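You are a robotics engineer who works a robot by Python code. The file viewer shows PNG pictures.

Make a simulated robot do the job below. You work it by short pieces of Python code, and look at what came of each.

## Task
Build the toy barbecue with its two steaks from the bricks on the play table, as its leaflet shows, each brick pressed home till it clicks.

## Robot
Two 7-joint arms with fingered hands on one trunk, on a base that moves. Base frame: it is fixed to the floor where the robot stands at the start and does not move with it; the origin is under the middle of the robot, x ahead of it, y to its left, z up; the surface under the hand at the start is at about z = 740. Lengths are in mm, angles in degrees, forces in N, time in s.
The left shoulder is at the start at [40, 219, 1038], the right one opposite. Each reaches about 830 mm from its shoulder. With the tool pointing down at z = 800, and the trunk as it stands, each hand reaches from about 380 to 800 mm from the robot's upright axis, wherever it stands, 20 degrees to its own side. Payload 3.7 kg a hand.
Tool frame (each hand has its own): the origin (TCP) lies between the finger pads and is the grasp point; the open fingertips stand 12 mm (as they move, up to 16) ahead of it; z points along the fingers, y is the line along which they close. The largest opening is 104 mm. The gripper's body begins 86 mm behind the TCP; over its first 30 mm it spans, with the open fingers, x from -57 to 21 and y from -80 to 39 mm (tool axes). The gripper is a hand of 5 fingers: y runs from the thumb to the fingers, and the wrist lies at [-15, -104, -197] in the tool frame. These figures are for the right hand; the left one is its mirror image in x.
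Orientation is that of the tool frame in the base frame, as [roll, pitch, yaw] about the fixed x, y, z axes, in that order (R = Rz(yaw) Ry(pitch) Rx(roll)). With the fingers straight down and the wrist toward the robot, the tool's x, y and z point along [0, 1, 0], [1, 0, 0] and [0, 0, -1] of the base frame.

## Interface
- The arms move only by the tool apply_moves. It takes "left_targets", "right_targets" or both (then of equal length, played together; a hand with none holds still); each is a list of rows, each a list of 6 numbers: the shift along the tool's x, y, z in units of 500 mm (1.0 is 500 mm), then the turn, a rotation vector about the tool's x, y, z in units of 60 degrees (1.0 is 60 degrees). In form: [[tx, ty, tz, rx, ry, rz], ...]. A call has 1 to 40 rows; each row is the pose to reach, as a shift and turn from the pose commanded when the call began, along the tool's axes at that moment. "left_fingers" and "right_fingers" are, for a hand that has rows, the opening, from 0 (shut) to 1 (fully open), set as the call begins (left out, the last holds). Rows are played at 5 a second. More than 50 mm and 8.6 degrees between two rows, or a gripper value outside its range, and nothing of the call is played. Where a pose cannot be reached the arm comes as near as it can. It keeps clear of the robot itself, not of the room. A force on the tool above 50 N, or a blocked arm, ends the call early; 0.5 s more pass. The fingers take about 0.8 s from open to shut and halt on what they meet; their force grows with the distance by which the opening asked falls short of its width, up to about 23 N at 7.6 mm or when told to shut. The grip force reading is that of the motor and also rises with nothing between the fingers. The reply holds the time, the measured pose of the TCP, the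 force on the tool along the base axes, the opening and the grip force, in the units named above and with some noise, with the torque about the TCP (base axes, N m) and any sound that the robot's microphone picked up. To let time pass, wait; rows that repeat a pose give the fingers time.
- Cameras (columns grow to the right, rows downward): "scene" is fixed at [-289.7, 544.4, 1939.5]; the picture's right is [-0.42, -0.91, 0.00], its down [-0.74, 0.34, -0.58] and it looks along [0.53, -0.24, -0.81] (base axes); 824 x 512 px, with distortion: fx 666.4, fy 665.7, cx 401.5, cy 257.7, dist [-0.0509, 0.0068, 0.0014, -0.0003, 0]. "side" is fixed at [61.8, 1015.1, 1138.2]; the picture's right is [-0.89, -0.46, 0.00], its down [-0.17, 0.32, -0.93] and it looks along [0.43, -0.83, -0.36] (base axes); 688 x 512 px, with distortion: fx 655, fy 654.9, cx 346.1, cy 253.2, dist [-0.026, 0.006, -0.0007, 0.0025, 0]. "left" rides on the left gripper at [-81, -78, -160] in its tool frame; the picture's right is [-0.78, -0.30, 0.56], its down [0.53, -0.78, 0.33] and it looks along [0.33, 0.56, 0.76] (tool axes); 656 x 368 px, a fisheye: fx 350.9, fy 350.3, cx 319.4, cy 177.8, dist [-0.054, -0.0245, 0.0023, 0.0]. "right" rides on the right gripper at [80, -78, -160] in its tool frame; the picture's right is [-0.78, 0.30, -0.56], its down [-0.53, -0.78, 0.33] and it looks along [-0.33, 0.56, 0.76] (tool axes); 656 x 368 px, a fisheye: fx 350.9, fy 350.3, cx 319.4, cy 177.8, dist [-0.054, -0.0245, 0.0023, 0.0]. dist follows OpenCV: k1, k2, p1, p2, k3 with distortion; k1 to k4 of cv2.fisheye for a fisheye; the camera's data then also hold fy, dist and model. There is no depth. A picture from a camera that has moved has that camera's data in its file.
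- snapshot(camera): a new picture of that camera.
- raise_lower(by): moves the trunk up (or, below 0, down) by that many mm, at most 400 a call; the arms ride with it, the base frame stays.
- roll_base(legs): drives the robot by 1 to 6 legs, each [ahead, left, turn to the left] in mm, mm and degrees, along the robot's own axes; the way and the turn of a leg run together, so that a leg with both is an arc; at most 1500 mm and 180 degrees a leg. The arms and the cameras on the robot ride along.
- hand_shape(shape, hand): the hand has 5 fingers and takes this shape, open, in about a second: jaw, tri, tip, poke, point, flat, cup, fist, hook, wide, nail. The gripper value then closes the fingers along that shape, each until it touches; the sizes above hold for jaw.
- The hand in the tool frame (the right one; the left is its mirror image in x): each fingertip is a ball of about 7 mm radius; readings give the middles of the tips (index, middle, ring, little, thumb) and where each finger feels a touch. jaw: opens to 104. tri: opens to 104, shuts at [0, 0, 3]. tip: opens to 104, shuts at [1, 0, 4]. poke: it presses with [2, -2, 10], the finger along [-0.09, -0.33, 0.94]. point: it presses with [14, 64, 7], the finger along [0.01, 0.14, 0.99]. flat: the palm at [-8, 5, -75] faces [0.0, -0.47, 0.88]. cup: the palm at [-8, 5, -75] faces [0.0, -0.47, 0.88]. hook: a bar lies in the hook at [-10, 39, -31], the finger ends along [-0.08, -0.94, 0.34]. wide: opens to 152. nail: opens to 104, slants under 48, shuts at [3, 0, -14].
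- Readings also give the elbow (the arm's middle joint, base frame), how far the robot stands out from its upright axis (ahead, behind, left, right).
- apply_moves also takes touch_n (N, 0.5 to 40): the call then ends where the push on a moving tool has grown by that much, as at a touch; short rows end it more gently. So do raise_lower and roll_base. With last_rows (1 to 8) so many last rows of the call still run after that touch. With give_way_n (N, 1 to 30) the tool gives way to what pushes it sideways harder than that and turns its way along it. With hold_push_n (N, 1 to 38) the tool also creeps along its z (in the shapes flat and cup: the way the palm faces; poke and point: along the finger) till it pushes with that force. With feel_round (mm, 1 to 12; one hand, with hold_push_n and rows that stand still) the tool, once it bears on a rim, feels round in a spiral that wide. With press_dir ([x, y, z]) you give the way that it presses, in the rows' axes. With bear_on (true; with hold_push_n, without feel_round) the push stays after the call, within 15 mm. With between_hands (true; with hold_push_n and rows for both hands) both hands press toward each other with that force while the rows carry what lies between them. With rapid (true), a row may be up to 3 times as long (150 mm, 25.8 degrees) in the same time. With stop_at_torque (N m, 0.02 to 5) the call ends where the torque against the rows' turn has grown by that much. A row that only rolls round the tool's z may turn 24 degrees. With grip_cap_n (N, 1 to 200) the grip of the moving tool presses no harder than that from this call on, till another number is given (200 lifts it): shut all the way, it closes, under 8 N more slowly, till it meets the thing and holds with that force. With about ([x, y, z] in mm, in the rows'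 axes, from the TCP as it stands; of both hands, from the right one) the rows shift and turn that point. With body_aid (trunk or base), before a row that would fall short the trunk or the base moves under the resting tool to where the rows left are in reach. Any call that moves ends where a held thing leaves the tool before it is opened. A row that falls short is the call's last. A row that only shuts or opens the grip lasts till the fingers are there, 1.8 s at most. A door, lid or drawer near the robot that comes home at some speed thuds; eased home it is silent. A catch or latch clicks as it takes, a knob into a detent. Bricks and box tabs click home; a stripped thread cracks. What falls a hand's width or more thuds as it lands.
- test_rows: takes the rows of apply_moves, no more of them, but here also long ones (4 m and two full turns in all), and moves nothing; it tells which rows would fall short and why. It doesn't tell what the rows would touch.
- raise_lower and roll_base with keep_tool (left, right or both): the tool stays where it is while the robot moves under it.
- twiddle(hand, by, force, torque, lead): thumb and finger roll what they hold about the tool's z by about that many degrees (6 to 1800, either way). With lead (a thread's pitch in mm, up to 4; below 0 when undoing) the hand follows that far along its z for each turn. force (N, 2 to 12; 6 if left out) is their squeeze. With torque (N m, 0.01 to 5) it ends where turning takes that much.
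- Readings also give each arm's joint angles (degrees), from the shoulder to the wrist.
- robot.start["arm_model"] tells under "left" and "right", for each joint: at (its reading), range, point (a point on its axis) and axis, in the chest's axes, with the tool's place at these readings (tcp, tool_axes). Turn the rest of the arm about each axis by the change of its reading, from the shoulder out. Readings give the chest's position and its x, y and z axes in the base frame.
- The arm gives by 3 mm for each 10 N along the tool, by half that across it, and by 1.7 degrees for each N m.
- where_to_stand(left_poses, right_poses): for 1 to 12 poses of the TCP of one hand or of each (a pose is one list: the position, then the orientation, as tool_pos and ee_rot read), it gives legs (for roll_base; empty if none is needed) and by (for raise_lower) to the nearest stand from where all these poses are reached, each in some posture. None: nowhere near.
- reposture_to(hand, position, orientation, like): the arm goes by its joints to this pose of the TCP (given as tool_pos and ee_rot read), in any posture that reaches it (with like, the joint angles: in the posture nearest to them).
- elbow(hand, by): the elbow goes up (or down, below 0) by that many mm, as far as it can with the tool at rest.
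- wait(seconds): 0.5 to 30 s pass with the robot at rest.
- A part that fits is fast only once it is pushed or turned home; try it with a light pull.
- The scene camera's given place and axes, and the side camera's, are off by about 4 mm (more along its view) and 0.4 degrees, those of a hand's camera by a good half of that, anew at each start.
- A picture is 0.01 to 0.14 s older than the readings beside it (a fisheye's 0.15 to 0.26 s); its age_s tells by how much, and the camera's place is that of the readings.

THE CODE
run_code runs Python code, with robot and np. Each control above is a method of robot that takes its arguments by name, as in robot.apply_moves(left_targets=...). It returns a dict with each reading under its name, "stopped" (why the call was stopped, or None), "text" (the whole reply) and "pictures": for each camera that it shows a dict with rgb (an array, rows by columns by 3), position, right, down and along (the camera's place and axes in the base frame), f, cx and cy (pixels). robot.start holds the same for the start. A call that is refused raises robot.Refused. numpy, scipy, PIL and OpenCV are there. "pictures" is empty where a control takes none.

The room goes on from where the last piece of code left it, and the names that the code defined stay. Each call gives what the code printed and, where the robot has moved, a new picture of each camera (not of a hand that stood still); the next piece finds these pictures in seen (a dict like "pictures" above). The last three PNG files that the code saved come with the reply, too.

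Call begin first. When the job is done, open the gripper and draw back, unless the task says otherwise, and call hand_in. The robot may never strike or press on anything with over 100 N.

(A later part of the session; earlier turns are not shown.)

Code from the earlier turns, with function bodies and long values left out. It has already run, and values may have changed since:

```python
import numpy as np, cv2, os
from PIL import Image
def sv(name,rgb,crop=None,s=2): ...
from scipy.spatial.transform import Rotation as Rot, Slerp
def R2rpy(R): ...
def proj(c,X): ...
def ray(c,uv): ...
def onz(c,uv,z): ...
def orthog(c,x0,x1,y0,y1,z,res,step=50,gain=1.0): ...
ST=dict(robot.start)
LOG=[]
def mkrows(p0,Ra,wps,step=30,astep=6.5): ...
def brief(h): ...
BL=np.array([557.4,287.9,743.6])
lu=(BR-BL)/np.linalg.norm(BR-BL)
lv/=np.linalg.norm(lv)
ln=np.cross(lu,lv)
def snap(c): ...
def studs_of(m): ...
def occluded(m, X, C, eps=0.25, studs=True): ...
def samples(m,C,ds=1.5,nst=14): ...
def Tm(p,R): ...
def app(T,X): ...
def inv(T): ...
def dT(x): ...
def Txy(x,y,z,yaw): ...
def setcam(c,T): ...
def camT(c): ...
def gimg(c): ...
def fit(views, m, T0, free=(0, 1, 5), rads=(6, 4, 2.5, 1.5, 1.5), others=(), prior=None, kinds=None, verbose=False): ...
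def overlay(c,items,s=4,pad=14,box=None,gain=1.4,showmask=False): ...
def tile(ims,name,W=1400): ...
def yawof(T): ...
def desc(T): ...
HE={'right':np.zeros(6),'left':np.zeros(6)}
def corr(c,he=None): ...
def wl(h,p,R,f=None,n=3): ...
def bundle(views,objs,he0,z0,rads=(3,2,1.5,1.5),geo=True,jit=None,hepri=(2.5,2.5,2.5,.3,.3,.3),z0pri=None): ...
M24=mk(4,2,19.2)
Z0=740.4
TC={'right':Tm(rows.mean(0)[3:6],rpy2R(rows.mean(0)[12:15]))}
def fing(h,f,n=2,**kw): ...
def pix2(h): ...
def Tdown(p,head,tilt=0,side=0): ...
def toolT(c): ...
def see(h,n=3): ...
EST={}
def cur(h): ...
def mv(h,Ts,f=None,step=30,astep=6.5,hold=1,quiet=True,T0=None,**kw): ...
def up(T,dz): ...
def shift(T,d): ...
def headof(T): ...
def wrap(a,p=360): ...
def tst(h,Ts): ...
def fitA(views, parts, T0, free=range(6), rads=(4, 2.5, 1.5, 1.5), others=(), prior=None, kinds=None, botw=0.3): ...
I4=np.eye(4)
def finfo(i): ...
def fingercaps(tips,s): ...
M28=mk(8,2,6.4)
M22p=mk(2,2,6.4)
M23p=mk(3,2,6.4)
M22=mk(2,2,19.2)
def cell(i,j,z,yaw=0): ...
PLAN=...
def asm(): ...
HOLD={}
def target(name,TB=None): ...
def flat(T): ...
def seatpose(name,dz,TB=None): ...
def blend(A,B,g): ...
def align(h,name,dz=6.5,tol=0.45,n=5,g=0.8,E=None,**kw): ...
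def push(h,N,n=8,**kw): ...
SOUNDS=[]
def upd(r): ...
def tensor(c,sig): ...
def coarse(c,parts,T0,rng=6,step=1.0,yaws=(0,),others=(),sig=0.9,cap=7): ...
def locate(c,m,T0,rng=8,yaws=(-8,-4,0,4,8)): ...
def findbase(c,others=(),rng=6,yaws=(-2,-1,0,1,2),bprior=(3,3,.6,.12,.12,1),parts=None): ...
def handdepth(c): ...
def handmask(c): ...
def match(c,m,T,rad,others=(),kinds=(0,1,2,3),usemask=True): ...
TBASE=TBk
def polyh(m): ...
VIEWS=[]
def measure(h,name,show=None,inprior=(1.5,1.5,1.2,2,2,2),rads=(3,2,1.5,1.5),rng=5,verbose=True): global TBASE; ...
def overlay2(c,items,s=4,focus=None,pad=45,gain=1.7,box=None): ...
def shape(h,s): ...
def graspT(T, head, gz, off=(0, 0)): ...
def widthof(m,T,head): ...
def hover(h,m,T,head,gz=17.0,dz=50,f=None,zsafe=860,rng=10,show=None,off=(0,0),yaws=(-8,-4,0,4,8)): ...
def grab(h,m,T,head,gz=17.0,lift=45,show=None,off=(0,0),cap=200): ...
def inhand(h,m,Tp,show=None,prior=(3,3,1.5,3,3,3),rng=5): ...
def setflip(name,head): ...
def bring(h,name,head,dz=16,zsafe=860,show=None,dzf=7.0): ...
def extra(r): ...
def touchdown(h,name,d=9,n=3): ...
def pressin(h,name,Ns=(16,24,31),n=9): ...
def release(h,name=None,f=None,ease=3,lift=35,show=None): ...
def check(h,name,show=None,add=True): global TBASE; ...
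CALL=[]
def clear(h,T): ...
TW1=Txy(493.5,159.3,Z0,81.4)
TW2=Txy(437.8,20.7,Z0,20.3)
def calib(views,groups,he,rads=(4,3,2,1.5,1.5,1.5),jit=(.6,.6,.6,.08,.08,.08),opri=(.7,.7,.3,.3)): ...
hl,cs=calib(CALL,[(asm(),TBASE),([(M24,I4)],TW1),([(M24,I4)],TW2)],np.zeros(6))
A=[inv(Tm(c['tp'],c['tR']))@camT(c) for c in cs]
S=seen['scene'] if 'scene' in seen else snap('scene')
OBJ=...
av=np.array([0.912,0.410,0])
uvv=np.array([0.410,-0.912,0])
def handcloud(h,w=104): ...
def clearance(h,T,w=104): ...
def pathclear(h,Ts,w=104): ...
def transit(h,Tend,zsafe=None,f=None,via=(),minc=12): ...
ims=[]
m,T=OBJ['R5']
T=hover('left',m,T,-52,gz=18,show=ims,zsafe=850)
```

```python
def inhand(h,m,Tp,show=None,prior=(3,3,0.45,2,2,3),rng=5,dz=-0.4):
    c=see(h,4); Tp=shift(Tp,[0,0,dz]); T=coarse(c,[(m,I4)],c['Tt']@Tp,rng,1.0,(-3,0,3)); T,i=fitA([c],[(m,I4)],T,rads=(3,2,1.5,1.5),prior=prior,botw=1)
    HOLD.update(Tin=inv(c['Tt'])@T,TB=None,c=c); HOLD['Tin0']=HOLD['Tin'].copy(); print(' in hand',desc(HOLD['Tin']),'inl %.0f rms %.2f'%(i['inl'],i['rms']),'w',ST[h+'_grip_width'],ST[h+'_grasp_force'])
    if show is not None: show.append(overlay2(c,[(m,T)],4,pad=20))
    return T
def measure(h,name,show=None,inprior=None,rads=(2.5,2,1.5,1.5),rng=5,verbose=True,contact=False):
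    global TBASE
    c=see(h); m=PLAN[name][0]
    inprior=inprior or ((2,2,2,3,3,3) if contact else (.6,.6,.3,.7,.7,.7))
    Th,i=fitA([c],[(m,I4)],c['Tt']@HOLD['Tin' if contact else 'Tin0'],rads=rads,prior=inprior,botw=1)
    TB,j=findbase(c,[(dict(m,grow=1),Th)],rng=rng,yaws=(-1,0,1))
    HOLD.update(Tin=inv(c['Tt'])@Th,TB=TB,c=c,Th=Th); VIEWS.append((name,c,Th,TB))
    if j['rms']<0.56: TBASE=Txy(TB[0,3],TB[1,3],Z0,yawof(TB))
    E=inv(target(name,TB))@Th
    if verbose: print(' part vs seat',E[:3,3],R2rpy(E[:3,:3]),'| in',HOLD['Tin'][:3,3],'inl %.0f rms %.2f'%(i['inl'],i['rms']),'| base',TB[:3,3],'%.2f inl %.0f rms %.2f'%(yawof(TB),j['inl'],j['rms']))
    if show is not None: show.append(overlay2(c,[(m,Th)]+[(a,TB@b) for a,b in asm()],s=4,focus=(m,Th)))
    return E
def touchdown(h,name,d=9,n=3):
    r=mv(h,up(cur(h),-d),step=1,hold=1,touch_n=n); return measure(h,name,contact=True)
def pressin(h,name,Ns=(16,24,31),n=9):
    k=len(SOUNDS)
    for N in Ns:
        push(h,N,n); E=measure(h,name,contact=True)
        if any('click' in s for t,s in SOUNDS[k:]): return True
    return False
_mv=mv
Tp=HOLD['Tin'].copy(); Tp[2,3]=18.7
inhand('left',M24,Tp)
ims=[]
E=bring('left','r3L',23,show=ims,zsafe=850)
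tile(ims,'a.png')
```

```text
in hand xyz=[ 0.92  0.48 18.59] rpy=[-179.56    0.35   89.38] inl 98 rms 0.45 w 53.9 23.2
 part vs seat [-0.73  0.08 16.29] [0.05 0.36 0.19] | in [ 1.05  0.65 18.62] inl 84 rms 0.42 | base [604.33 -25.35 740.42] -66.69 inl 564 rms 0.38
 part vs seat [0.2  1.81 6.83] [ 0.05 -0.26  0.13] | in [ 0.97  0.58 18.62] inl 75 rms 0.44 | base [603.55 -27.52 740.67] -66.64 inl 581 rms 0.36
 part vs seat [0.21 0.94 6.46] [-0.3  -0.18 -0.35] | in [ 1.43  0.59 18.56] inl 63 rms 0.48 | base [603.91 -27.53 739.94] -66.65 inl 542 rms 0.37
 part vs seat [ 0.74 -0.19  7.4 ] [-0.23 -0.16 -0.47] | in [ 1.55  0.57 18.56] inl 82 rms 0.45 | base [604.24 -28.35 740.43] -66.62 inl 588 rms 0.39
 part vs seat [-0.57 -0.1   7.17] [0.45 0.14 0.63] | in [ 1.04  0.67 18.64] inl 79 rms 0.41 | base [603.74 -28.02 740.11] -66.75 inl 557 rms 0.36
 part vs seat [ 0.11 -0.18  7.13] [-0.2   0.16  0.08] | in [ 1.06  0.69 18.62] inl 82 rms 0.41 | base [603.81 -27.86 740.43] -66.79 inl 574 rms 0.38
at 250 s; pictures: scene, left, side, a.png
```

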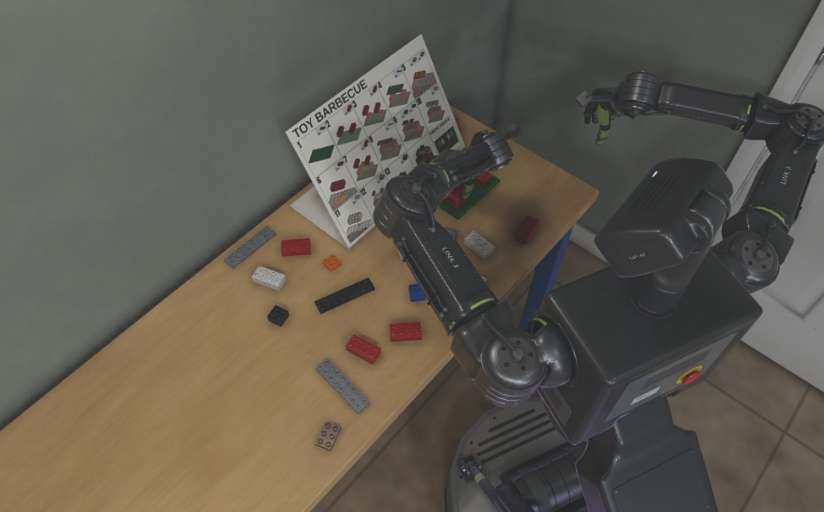

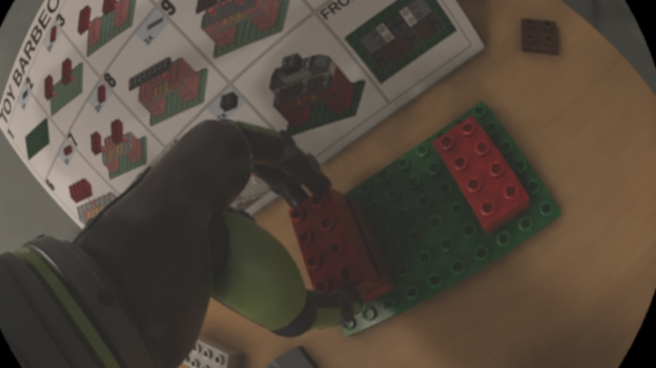

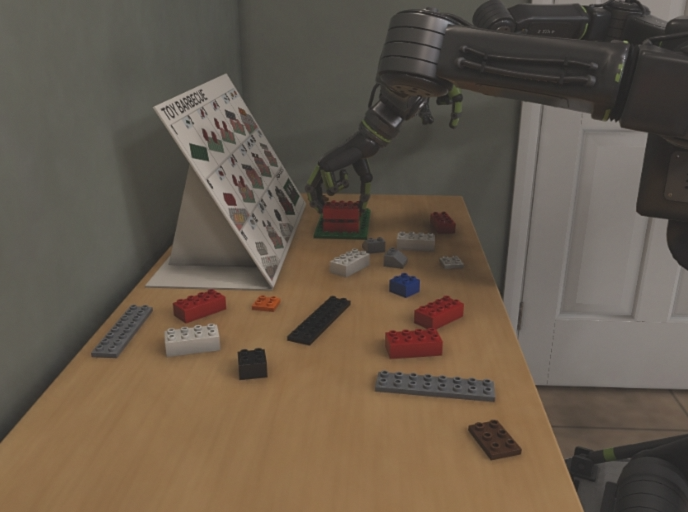

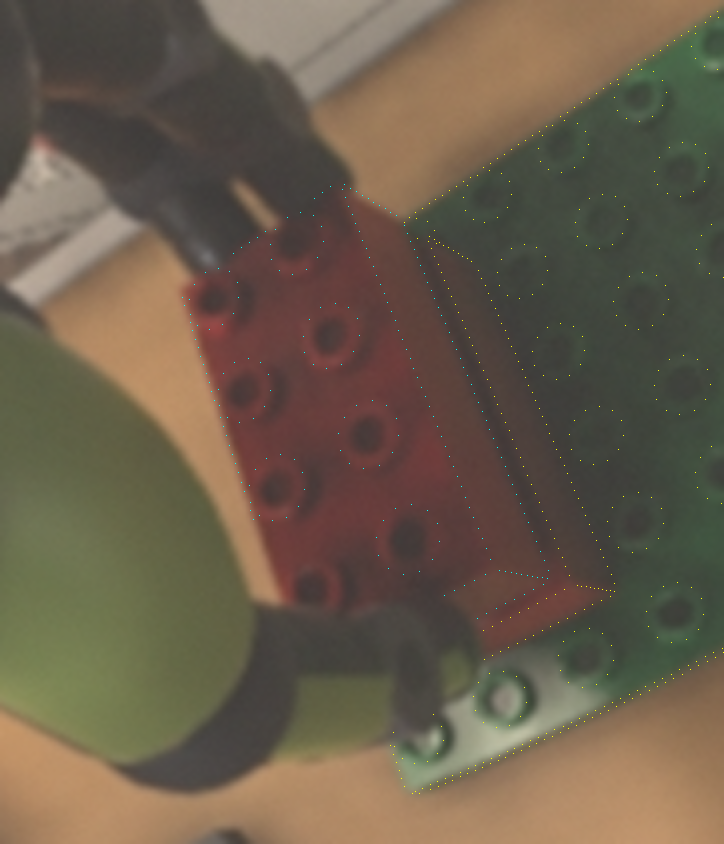

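```python
def mv(h,Ts,f=None,step=30,astep=6.5,hold=1,quiet=True,T0=None,**kw):
    if not isinstance(Ts,list): Ts=[Ts]
    T0=cur(h) if T0 is None else T0
    rows=mkrows(T0[:3,3],T0[:3,:3],[(T[:3,3],T[:3,:3]) for T in Ts],step,astep); rows+=[rows[-1]]*hold
    assert len(rows)<=40,len(rows)
    a={h+'_targets':rows}
    if f is not None: a[h+'_fingers']=float(f)
    r=upd(robot.apply_moves(**a,**kw)); LOG.append(r); Tn=pix2(h)
    err=np.linalg.norm(Tn[:3,3]-Ts[-1][:3,3]); ang=np.degrees(Rot.from_matrix(Tn[:3,:3].T@Ts[-1][:3,:3]).magnitude())
    if r['stopped'] or err>4 or ang>1.5 or 'hold_push_n' in kw: EST[h]=Tn
    else: EST[h]=Tm(0.6*Ts[-1][:3,3]+0.4*Tn[:3,3],Rot.from_matrix([Ts[-1][:3,:3],Tn[:3,:3]]).mean().as_matrix())
    r['err']=err; r['ang']=ang
    if not quiet or r['stopped'] or err>4 or ang>1.5: print(brief(h),'| err %.1f %.1f'%(err,ang),(r['stopped'] or '')[:85],[e for e in extra(r) if not e.startswith('stopped')])
    return r
E=touchdown('left','r3L')
ok=pressin('left','r3L'); print(ok)
ims=[]
if ok: release('left','r3L',show=ims); tile(ims,'a.png')
```

```text
left t=252.1 pos=[584.9, 15.5, 788.0] rot=[-179.8, 0.4, 112.9] F=[-0.3, 1.1, 1.6] T=[0.03, -0.05, 0.03] w=52.9 gf=23.3 | err 5.2 0.3 stopped in row 6 (left hand): the force on the tool changed by as much as was asked;  []
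 part vs seat [0.37 0.22 2.81] [ 0.2  -0.05  0.15] | in [ 1.96  1.36 19.67] inl 81 rms 0.42 | base [603.83 -26.78 740.26] -66.80 inl 580 rms 0.37
left t=254.0 pos=[585.0, 14.8, 785.9] rot=[179.9, 0.6, 112.8] F=[-1.2, 1.2, 15.0] T=[0.02, 0.0, -0.02] w=52.9 gf=23.1 [-0.91, 0.56, 13.07] | stop: None []
 part vs seat [1.05 0.7  1.25] [ 0.9  -0.79 -0.11] | in [ 2.86  1.6  19.49] inl 77 rms 0.39 | base [603.93 -27.28 739.96] -66.86 inl 574 rms 0.36
  >> heard: click
left t=256.1 pos=[585.4, 13.8, 781.0] rot=[179.8, 0.9, 112.9] F=[-2.7, 2.4, 24.8] T=[0.04, 0.03, 0.14] w=52.9 gf=22.8 [-1.86, 1.8, 21.07] | stop: None []
 part vs seat [ 1.41  0.96 -2.36] [ 0.16 -0.76 -0.36] | in [ 3.46  1.28 18.98] inl 67 rms 0.40 | base [603.61 -27.69 739.48] -66.78 inl 583 rms 0.36
True
left t=257.7 pos=[585.6, 14.3, 784.7] rot=[-180.0, 0.5, 112.8] F=[0.5, 0.0, 2.0] T=[0.03, -0.09, 0.02] w=52.9 gf=23.3 [-0.01, 1.17, 7.45] | stop: None []
 CHECK r3L [ 0.26  0.12 -0.63] [-0.63 -0.08  0.  ] inl 135 rms 0.39 | base [602.82 -26.73 739.95] -67.14 inl 694 rms 0.41
at 261 s; pictures: scene, left, side, a.png
```

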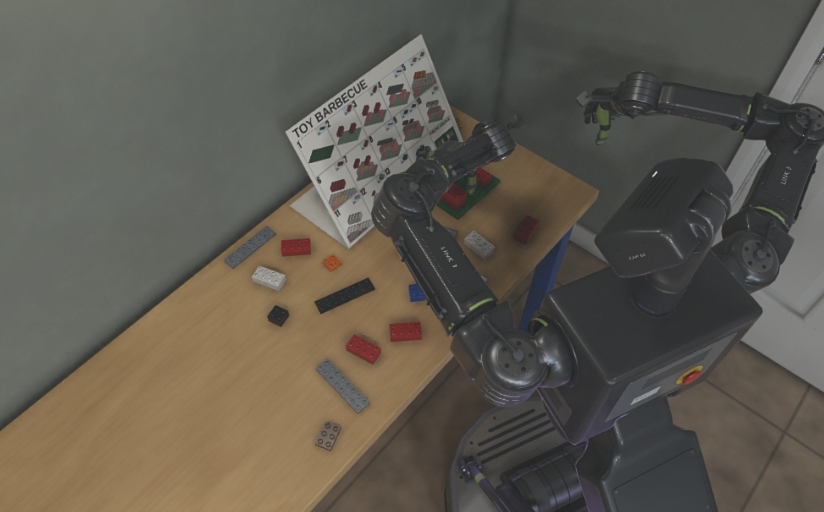

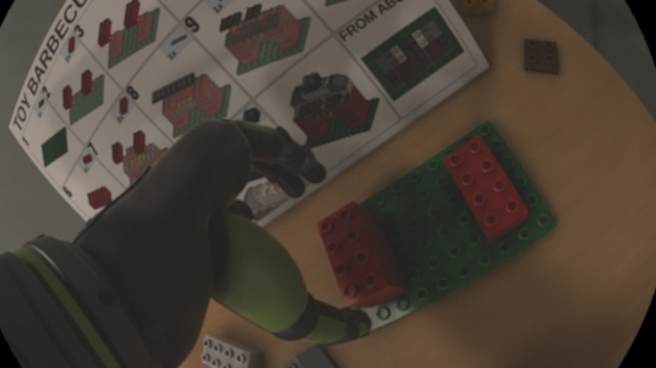

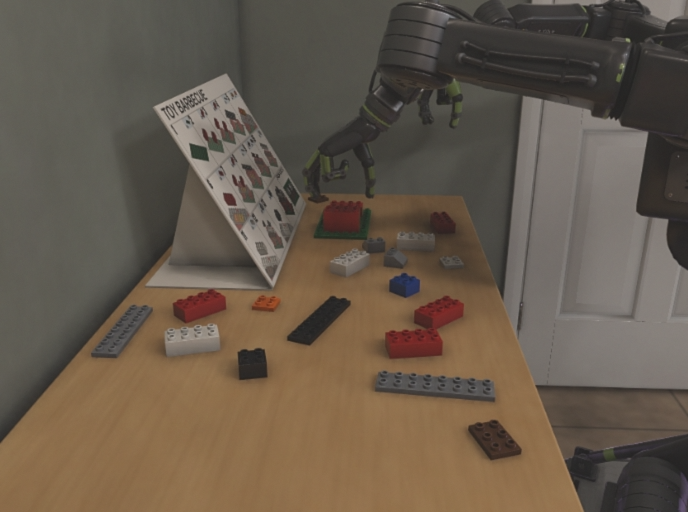

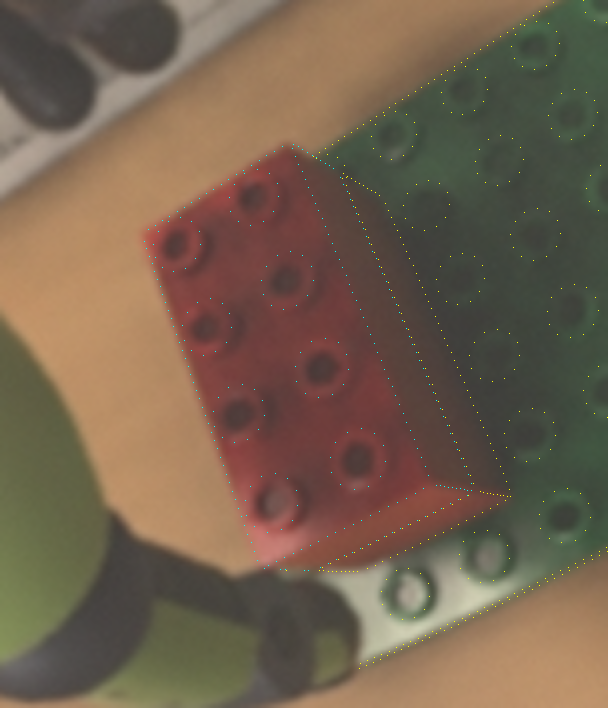

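```python
ims=[]
m,T=OBJ['R6']; T=hover('left',m,T,-55,gz=18,show=ims,zsafe=850)
grab('left',m,T,-55,gz=18,show=ims)
E=bring('left','r3R',-67,show=ims,zsafe=860)
tile(ims,'a.png',1800)
```

```text
found xyz=[308.57 353.59 740.4 ] rpy=[ 0.    0.   35.01] inl 135 rms 0.45
 found xyz=[307.92 353.39 740.4 ] rpy=[ 0.    0.   35.26] inl 97 rms 0.44
 before grip xyz=[ 0.38 -0.61 17.81] rpy=[-179.66   -0.16    0.19]
  left t=269.6 pos=[307.8, 354.0, 758.3] rot=[179.7, -0.1, 35.3] F=[-0.4, -0.9, 0.0] T=[-0.01, -0.01, -0.01] w=22.5 gf=23.7 [[-9.1, 13.1, 3.9], [8.0, 14.3, 4.0], None, None, [0.3, -17.0, 2.8]]
 in hand xyz=[ 0.11 -1.45 17.63] rpy=[-179.92    0.24    1.03] inl 94 rms 0.45 w 22.4 22.6
 part vs seat [-0.55 -0.42 15.28] [0.07 0.5  0.61] | in [ 0.45 -1.38 17.62] inl 54 rms 0.52 | base [601.39 -27.14 741.07] -67.09 inl 262 rms 0.45
 part vs seat [0.13 1.01 7.74] [-0.21  0.06  0.04] | in [ 0.51 -1.3  17.62] inl 56 rms 0.53 | base [602.87 -28.61 740.51] -67.10 inl 288 rms 0.42
 part vs seat [0.4  0.14 7.19] [ 0.12 -0.29  0.14] | in [ 0.51 -1.33 17.63] inl 63 rms 0.50 | base [603.46 -28.9  739.96] -67.00 inl 288 rms 0.46
at 278 s; pictures: scene, left, side, a.png
```

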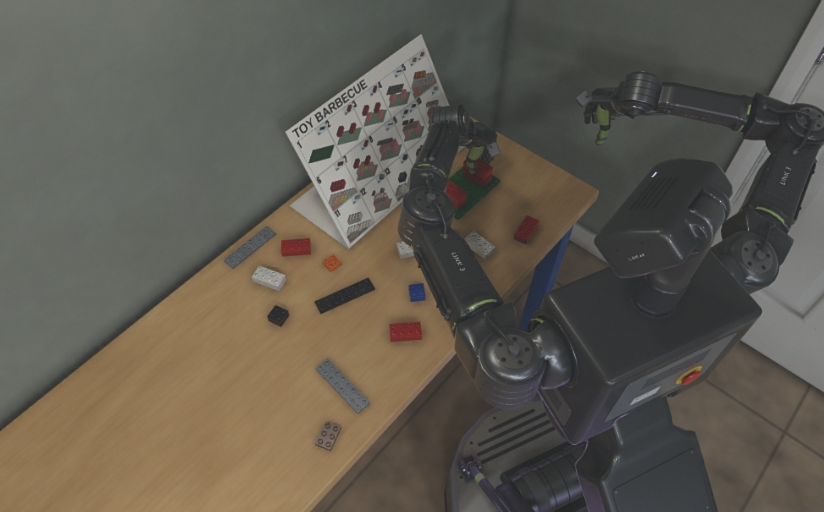

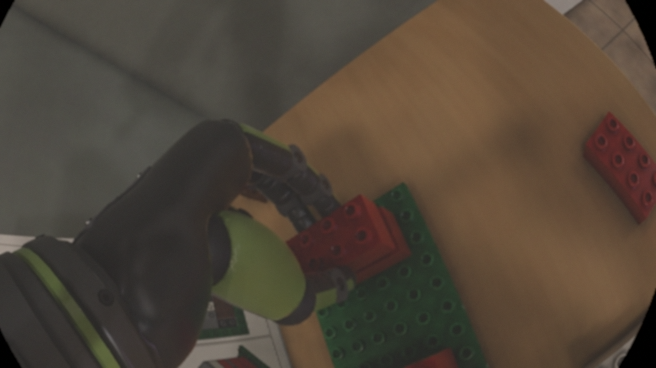

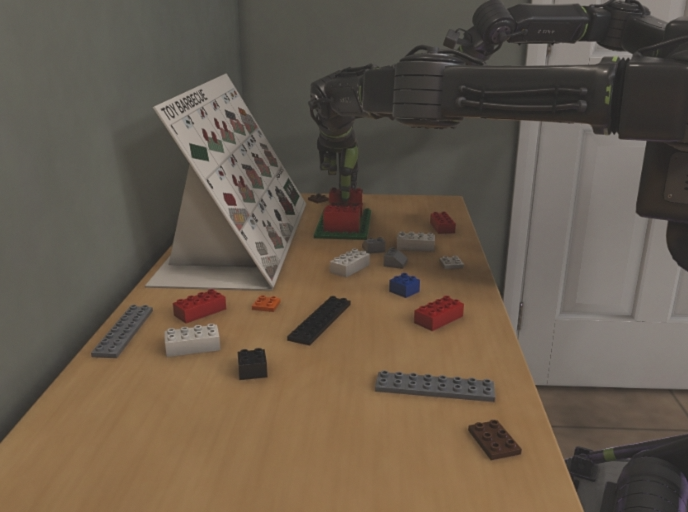

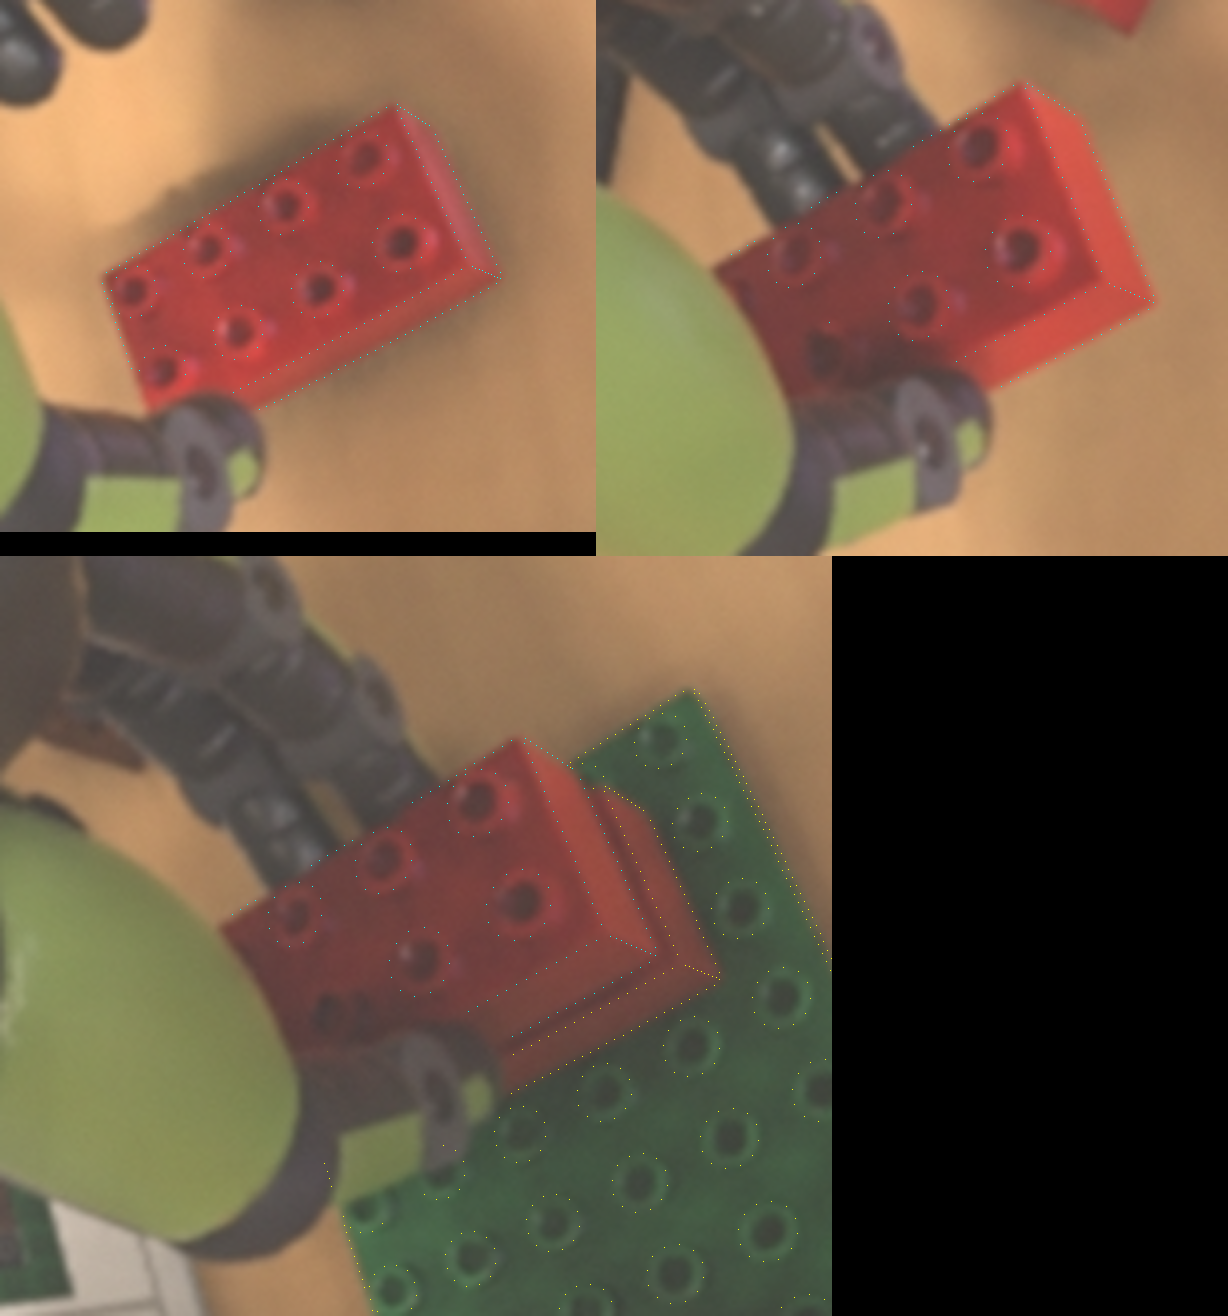

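```python
E=touchdown('left','r3R')
ok=pressin('left','r3R'); print(ok)
ims=[]
if ok: release('left','r3R',show=ims); tile(ims,'a.png')
```

```text
left t=280.4 pos=[623.3, -72.5, 786.7] rot=[-179.8, -0.1, 23.2] F=[-0.1, -1.1, 0.7] T=[-0.04, 0.01, 0.02] w=23.3 gf=22.9 | err 5.7 0.1 stopped in row 7 (left hand): the force on the tool changed by as much as was asked;  []
 part vs seat [ 0.5  -0.7   2.75] [ 0.39 -0.46 -0.04] | in [ 1.43 -1.28 17.85] inl 62 rms 0.41 | base [603.32 -27.06 740.32] -67.07 inl 248 rms 0.46
left t=282.4 pos=[621.6, -73.5, 785.5] rot=[179.7, -0.4, 23.2] F=[-2.1, 0.6, 14.7] T=[0.03, 0.0, -0.03] w=23.7 gf=22.7 [-1.52, 0.81, 13.27] | stop: None []
 part vs seat [ 0.75 -1.16  1.51] [-0.02 -0.36 -0.02] | in [ 1.91 -1.12 17.71] inl 63 rms 0.42 | base [603.04 -27.31 740.85] -67.06 inl 242 rms 0.42
  >> heard: click
left t=284.4 pos=[621.2, -74.1, 781.6] rot=[179.6, -0.5, 23.3] F=[-2.0, 2.9, 23.9] T=[0.06, 0.04, 0.01] w=24.2 gf=23.6 [-2.33, 1.81, 21.18] | stop: None []
 part vs seat [ 0.8  -1.32 -1.79] [-0.87 -0.26 -0.1 ] | in [ 1.49 -1.17 17.17] inl 51 rms 0.45 | base [602.62 -28.27 740.78] -67.05 inl 247 rms 0.43
True
left t=286.0 pos=[622.0, -72.8, 783.6] rot=[-179.9, -0.3, 23.2] F=[1.0, -0.1, 2.6] T=[-0.03, -0.03, 0.03] w=23.5 gf=22.8 [-0.95, 0.54, 7.57] | stop: None []
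 CHECK r3R [ 0.19 -0.11 -0.44] [ 0.4  -0.24  0.03] inl 87 rms 0.45 | base [603.02 -26.85 740.21] -67.10 inl 394 rms 0.43
at 289 s; pictures: scene, left, side, a.png
```

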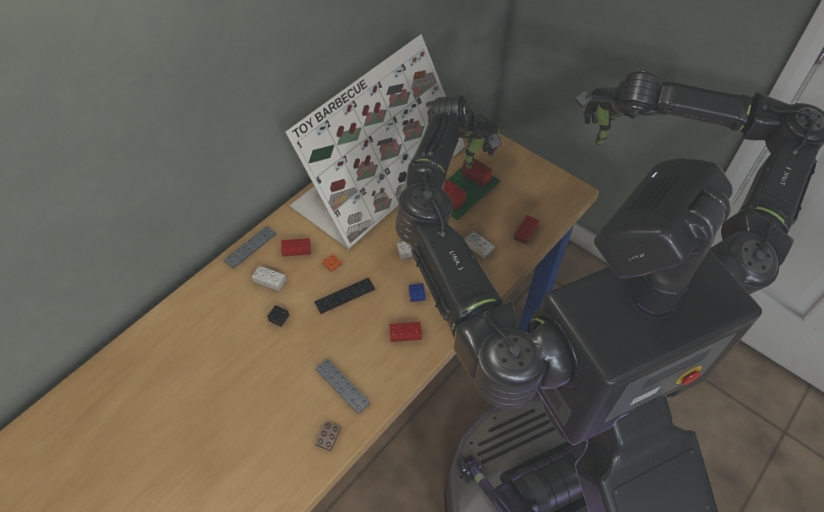

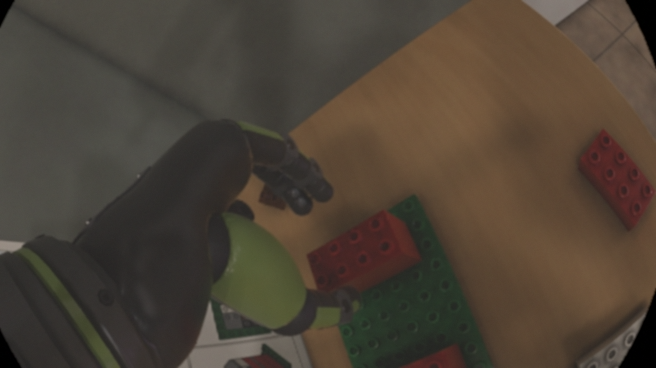

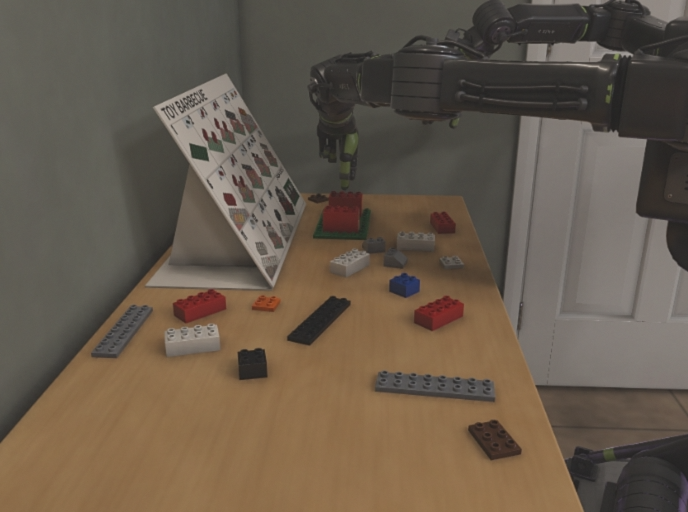

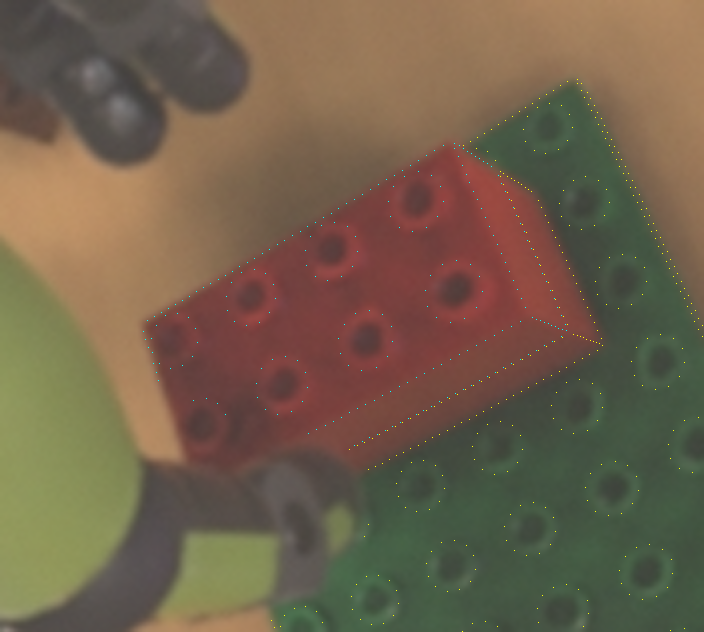

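```python
c=see('right'); sv('a.png',np.clip(c['rgb']*1.6,0,255),(150,80,330,260),5)
for uv in [(178,131),(200,129),(217,127)]:
    X=onz(c,uv,0)[0]; print(X,X@av,X@uvv)
for uv in [(160,20),(176,120),(200,215),(237,328),(130,362)]:
    X=onz(c,uv,Z0)[0]; print('table',X,X@av,X@uvv)
for uv in [(0,432),(100,348),(200,268),(280,205)]:
    X=onz(S,uv,Z0)[0]; print('back edge',X,X@av,X@uvv)
```

```text
[1068.04 -329.03    0.  ] 839.1460090447589 737.9699623253772
[1100.5 -405.9    0. ] 837.232687252098 821.3863843724763
[1128.8 -466.9    0. ] 838.0356606393688 888.625409450995
table [ 797.09 -174.78  740.4 ] 655.2868391784926 486.2013286618075
table [ 665.18 -234.86  740.4 ] 510.354123042448 486.9219993705915
table [ 571.92 -277.65  740.4 ] 407.75729197878115 487.70418979825797
table [ 467.58 -323.11  740.4 ] 293.95552031548516 486.3781599778925
table [ 421.63 -220.26  740.4 ] 294.21995598468465 373.7427229282249
back edge [ 435.37 1048.84  740.4 ] 827.084746605617 -778.0401516700966
back edge [537.3  839.93 740.4 ] 834.3857695181233 -545.7275583449966
back edge [645.68 602.01 740.4 ] 835.6811889664866 -284.30812643017305
back edge [743.45 384.33 740.4 ] 835.5960924987864 -45.69333653918213
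at 289 s; pictures: a.png
```

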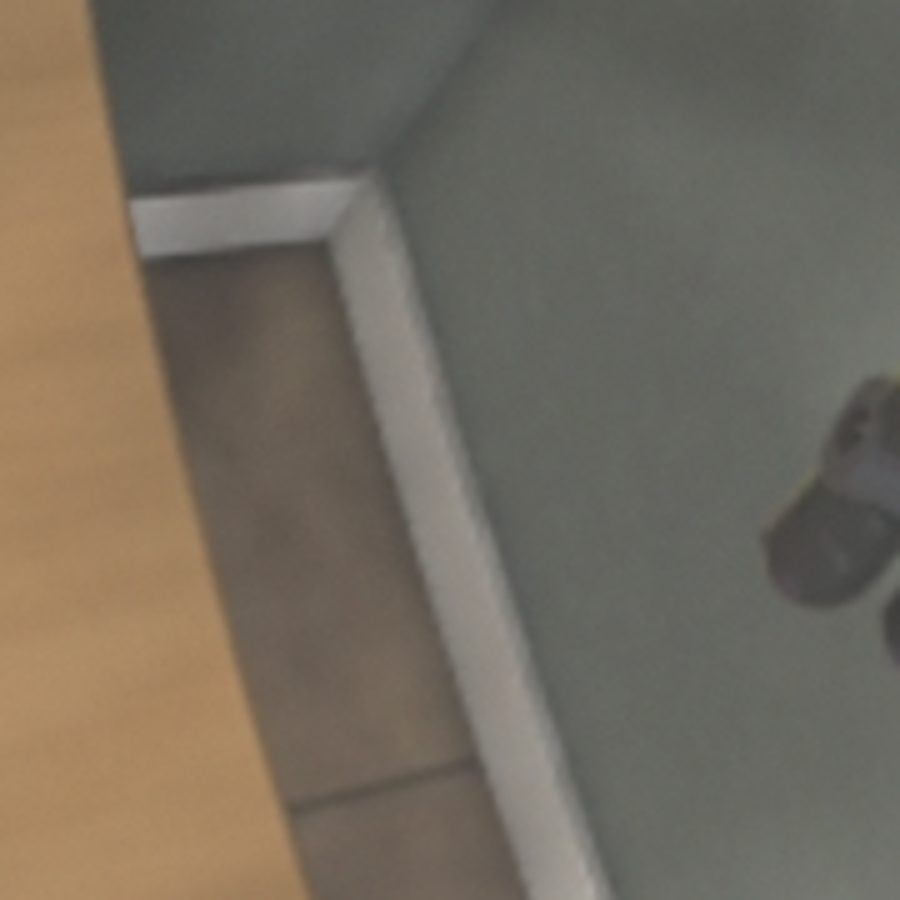

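```python
def clearance(h,T,w=104):
    Pn,r=handcloud(h,w); X=app(T,Pn); L=np.c_[(X-BL)@lu,(X-BL)@lv,(X-BL)@ln]
    du=np.maximum(0,np.maximum(-L[:,0],L[:,0]-423)); dv=np.maximum(0,np.maximum(-L[:,1],L[:,1]-302)); dn=np.maximum(L[:,2],0)
    return (np.sqrt(du**2+dv**2+dn**2)-r).min(),(850-X@av-r).min()
m,T=OBJ['G1']
Tv=shift(up(graspT(T,23,12),55),-35*av)
transit('left',Tv,860,f=0.46,via=[Tdown([480,250,860],0),Tdown([500,460,860],23)])
c=see('left'); T,i=locate(c,m,T,10); print(desc(T),finfo(i),T[:3,3]@av); OBJ['G1']=(m,T)
for k in ('R4','W3'):
    T2,i=locate(c,*OBJ[k],10); print(k,desc(T2),i['inl'],i['rms'])
T3,i=fitA([c],[(m,I4)],T,free=(0,1,2,5),rads=(2,1.5,1.5)); print(desc(T3))
tile([overlay2(c,[(m,T)],5,pad=25)],'a.png')
print(clearance('left',graspT(T,23,12),46))
```

```text
xyz=[653.71 483.47 740.4 ] rpy=[  0.     0.   -65.91] n=724 inl=312 rms=0.44 x=[-0.05  0.19  0.    0.    0.    1.09] sd=[0.09 0.07 0.11] 794.4039415997089
R4 xyz=[604.99 391.34 740.4 ] rpy=[ 0.    0.   70.83] 214.3240715920925 0.4107201341685482
W3 xyz=[550.3  471.67 740.4 ] rpy=[ 0.    0.   42.97] 126.19468690156938 0.35752879285676437
xyz=[653.51 483.22 740.94] rpy=[  0.    0.  -65.9]
(np.float64(31.490150637102047), np.float64(-2.4188413564594384))
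at 296 s; pictures: scene, left, side, a.png
```

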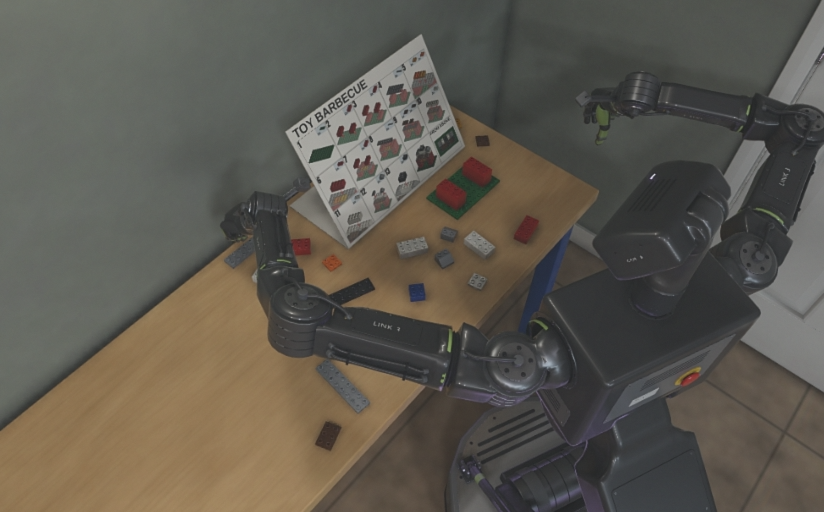

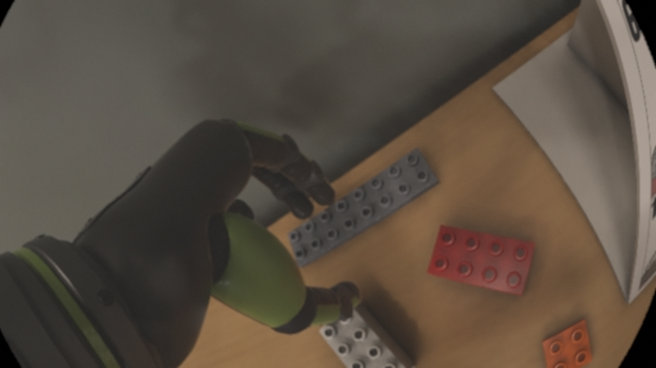

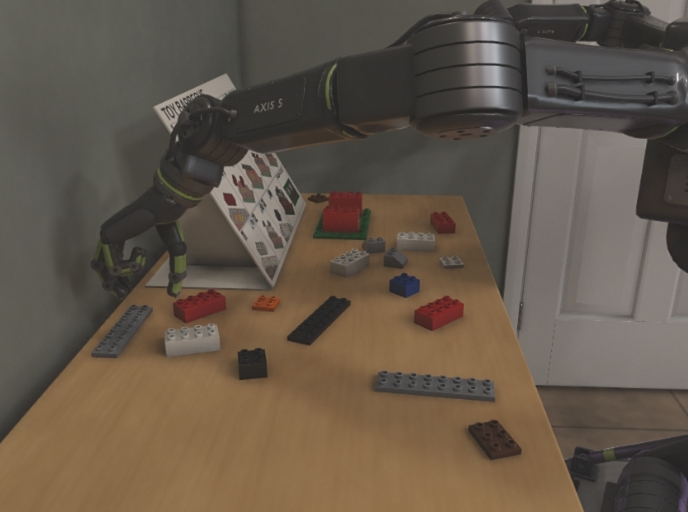

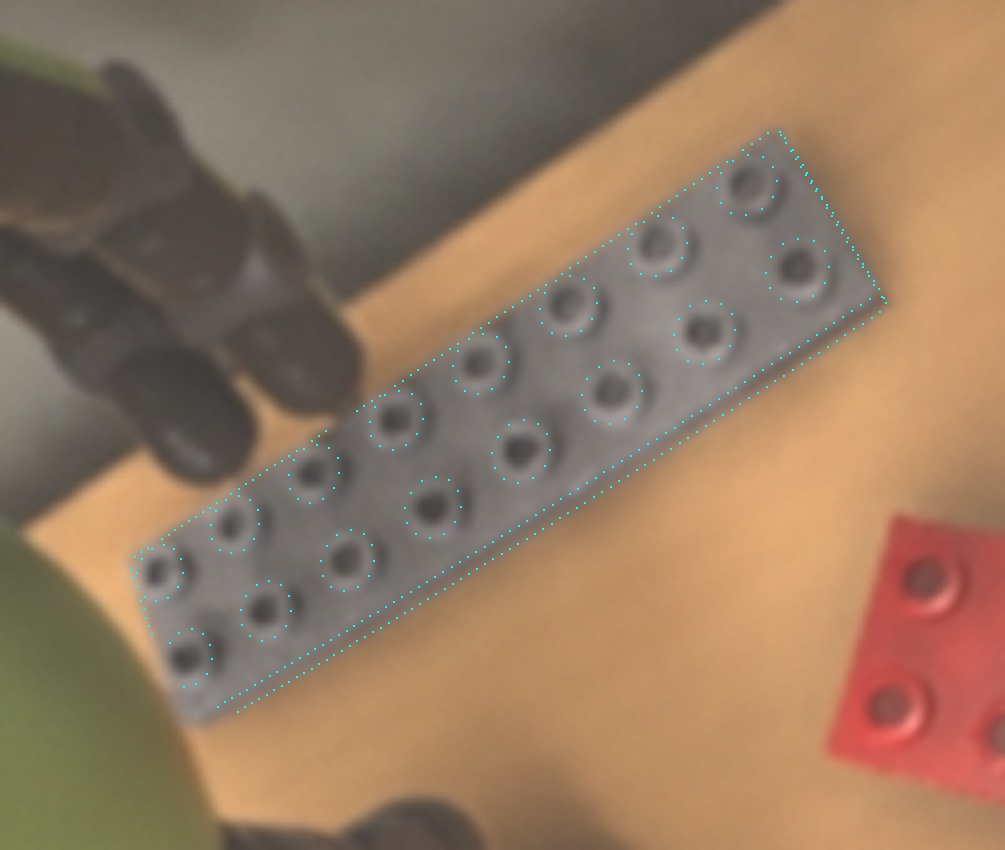

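```python
cc=setcam(c,TC['left'])
for uv in [(215,120),(235,121),(250,124),(268,128),(278,135),(288,135),(298,148),(312,160),(330,185)]:
    v=ray(cc,uv)[0]; o=[]
    for xx in (-8,-14,0):
        t=(xx-cc['position'][0])/v[0]; o.append((cc['position']+t*v)[1:])
    print(uv,o)
for uv in [(360,160),(450,105),(540,40)]:
    X=onz(c,uv,Z0)[0]; print('edge',X@av)
sv('a.png',np.clip(seen['side']['rgb']*1.8,0,255),(60,170,230,370),5)
print(ST['stands out'],ST['left_tool_pos'],ST['left_fingertips'])
```

```text
(215, 120) [array([ 41.67, -81.11]), array([ 32.07, -87.62]), array([ 54.47, -72.43])]
(235, 121) [array([ 50.41, -66.32]), array([ 40.11, -74.01]), array([ 64.14, -56.06])]
(250, 124) [array([ 55.98, -53.93]), array([ 45.23, -62.61]), array([ 70.3 , -42.35])]
(268, 128) [array([ 63.31, -36.99]), array([ 51.97, -47.03]), array([ 78.41, -23.61])]
(278, 135) [array([ 62.76, -28.09]), array([ 51.48, -38.83]), array([ 77.81, -13.75])]
(288, 135) [array([ 70.09, -15.71]), array([ 58.22, -27.45]), array([85.92, -0.06])]
(298, 148) [array([62.76, -8.31]), array([ 51.47, -20.64]), array([77.81,  8.13])]
(312, 160) [array([59.4,  5.5]), array([48.39, -7.93]), array([74.1 , 23.41])]
(330, 185) [array([43.88, 18.56]), array([34.1 ,  4.08]), array([56.91, 37.86])]
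edge 834.2081654358408
edge 827.8280859221296
edge 828.0364298217369
[676.0, 408.0, 545.0, 556.0] [615.5, 471.0, 806.5] [[-7.6, 31.1, 3.7], [9.3, 31.6, 3.4], [24.8, -7.0, -55.3], [36.7, -7.5, -61.4], [-0.1, -32.0, 3.6]]
at 296 s; pictures: a.png
```

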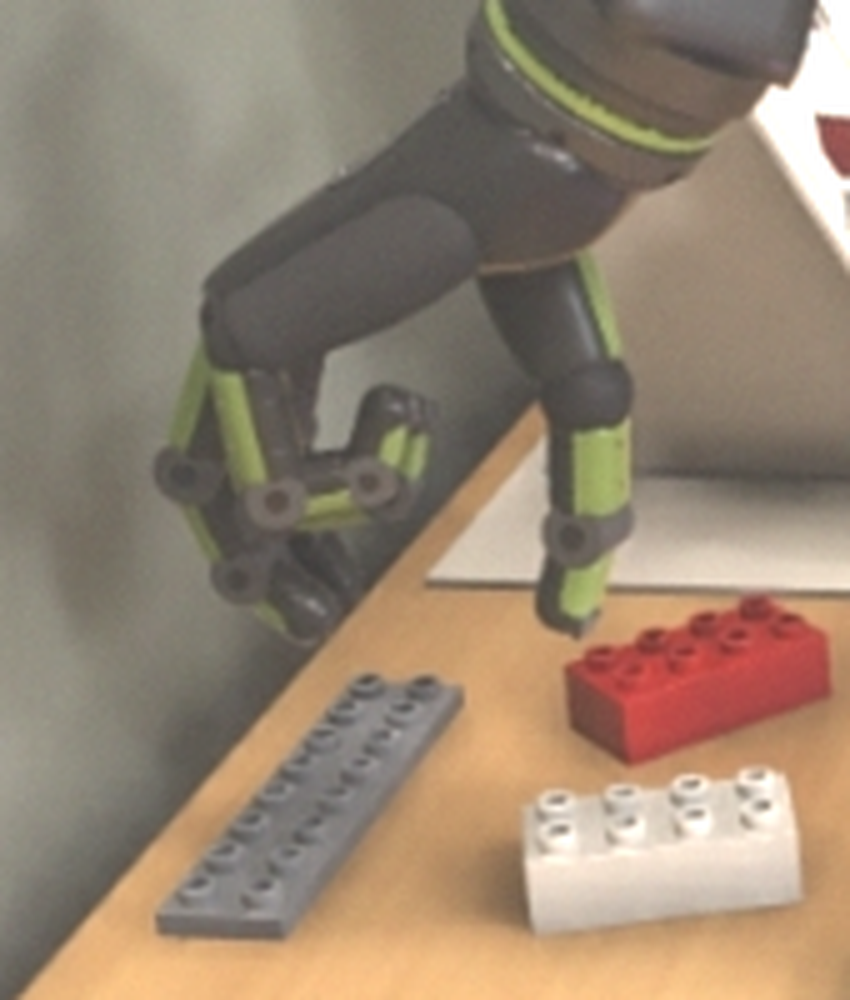

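```python
m,T=OBJ['G1']
Tg=graspT(T,23,11.5,off=(0,-21.0))
mv('left',up(Tg,50),f=0.77,hold=3); print(ST['left_fingertips'],ST['left_grip_width'])
mv('left',up(Tg,14),step=10,hold=2,touch_n=3)
c=see('left'); T,i=locate(c,m,T,3,(-1,0,1)); print(desc(inv(c['Tt'])@T),i['inl'],i['rms'])
Tg=graspT(T,23,11.5,off=(0,-21.0))
r=mv('left',up(Tg,-4),step=1.5,hold=1,touch_n=2,quiet=False); print(ST.get('left_touch'))
c=see('left'); T,i=locate(c,m,T,3,(-1,0,1)); print(desc(inv(c['Tt'])@T),i['inl'],i['rms'],c['Tt'][2,3])
```

```text
[[-8.5, 47.1, 4.6], [7.7, 47.5, 4.3], [24.8, -7.0, -55.3], [36.7, -7.5, -61.4], [0.1, -47.5, 2.4]] 79.8
xyz=[ 0.25 20.32 25.07] rpy=[ 179.78    0.34 -179.73] 261.40800257325174 0.41257481303365096
left t=301.3 pos=[634.0, 474.3, 752.1] rot=[-179.9, -0.1, 114.2] F=[0.2, 0.4, 1.7] T=[0.04, -0.05, 0.03] w=79.6 gf=0.1 | err 4.6 0.4 stopped in row 12 (left hand): the force on the tool changed by as much as was asked; []
[None, [12.1, 47.2, 12.3], None, None, None]
xyz=[ 0.54 20.14 11.33] rpy=[-179.89   -0.01 -179.73] 250.976045653224 0.42064973223000235 751.7679506133727
at 301 s; pictures: scene, left, side
```

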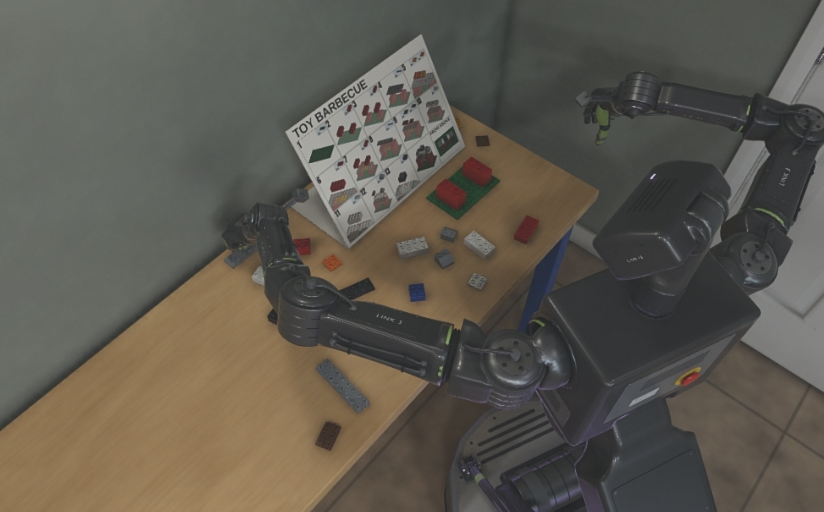

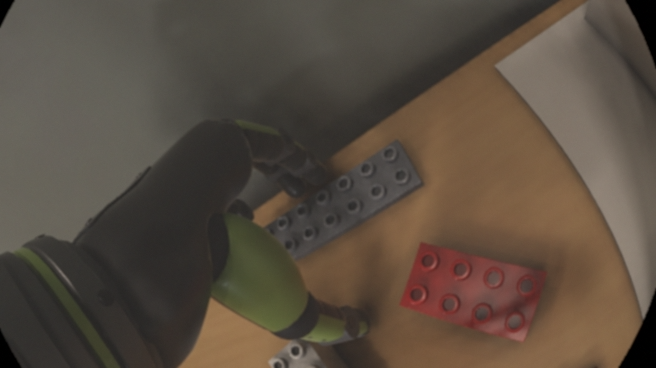

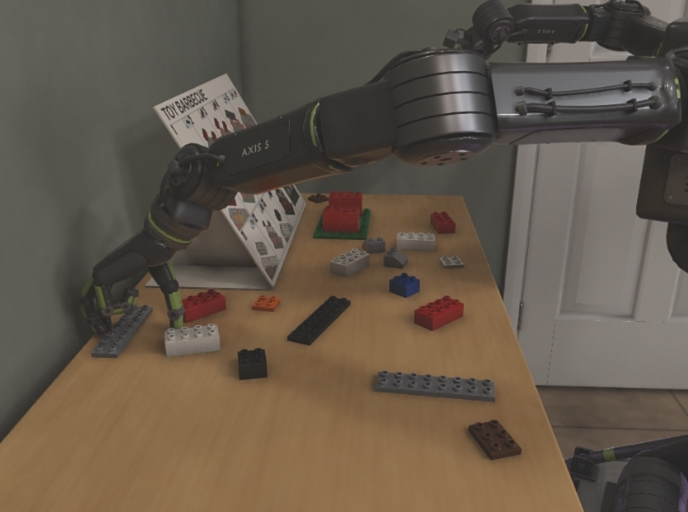

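```python
mv('left',up(cur('left'),1.0),hold=1)
for f in (0.68,0.58,0.49,0.42):
    fing('left',f,2); print(brief('left'),ST['left_fingertips'][0],ST['left_fingertips'][4],LOG[-1].get('left_touch'))
c=see('left'); T,i=locate(c,m,shift(T,-12*av),10,(-6,-3,0,3,6)); print(desc(inv(c['Tt'])@T),i['inl'],i['rms'],T[:3,3]@av)
tile([overlay2(c,[(m,T)],5,pad=25)],'a.png')
```

```text
left t=302.7 pos=[634.2, 475.3, 752.8] rot=[-179.8, 0.0, 114.2] F=[0.8, -0.2, 0.2] T=[-0.01, -0.01, -0.01] w=70.2 gf=0.0 [-8.4, 42.9, 4.6] [-0.4, -42.5, 3.4] None
left t=303.7 pos=[634.2, 475.2, 752.8] rot=[-179.8, 0.0, 114.2] F=[0.6, -0.3, 0.1] T=[-0.02, 0.0, -0.04] w=59.2 gf=0.0 [-8.6, 37.5, 4.5] [-0.2, -37.1, 2.7] None
left t=304.8 pos=[634.2, 475.2, 752.8] rot=[-179.8, 0.0, 114.2] F=[-0.6, 0.0, -0.8] T=[0.02, 0.01, 0.04] w=49.7 gf=0.2 [-9.3, 31.8, 3.5] [0.5, -32.6, 3.2] None
left t=305.7 pos=[634.2, 475.3, 752.7] rot=[-179.8, 0.0, 114.2] F=[1.4, 0.6, -0.1] T=[0.01, -0.01, -0.01] w=43.9 gf=0.0 [-9.2, 29.2, 4.2] [0.1, -29.2, 3.1] None
xyz=[-0.43  3.81 12.3 ] rpy=[-179.84   -0.03  177.96] 218.76558260321616 0.40442666710295483 777.4826791586014
at 306 s; pictures: scene, left, side, a.png
```

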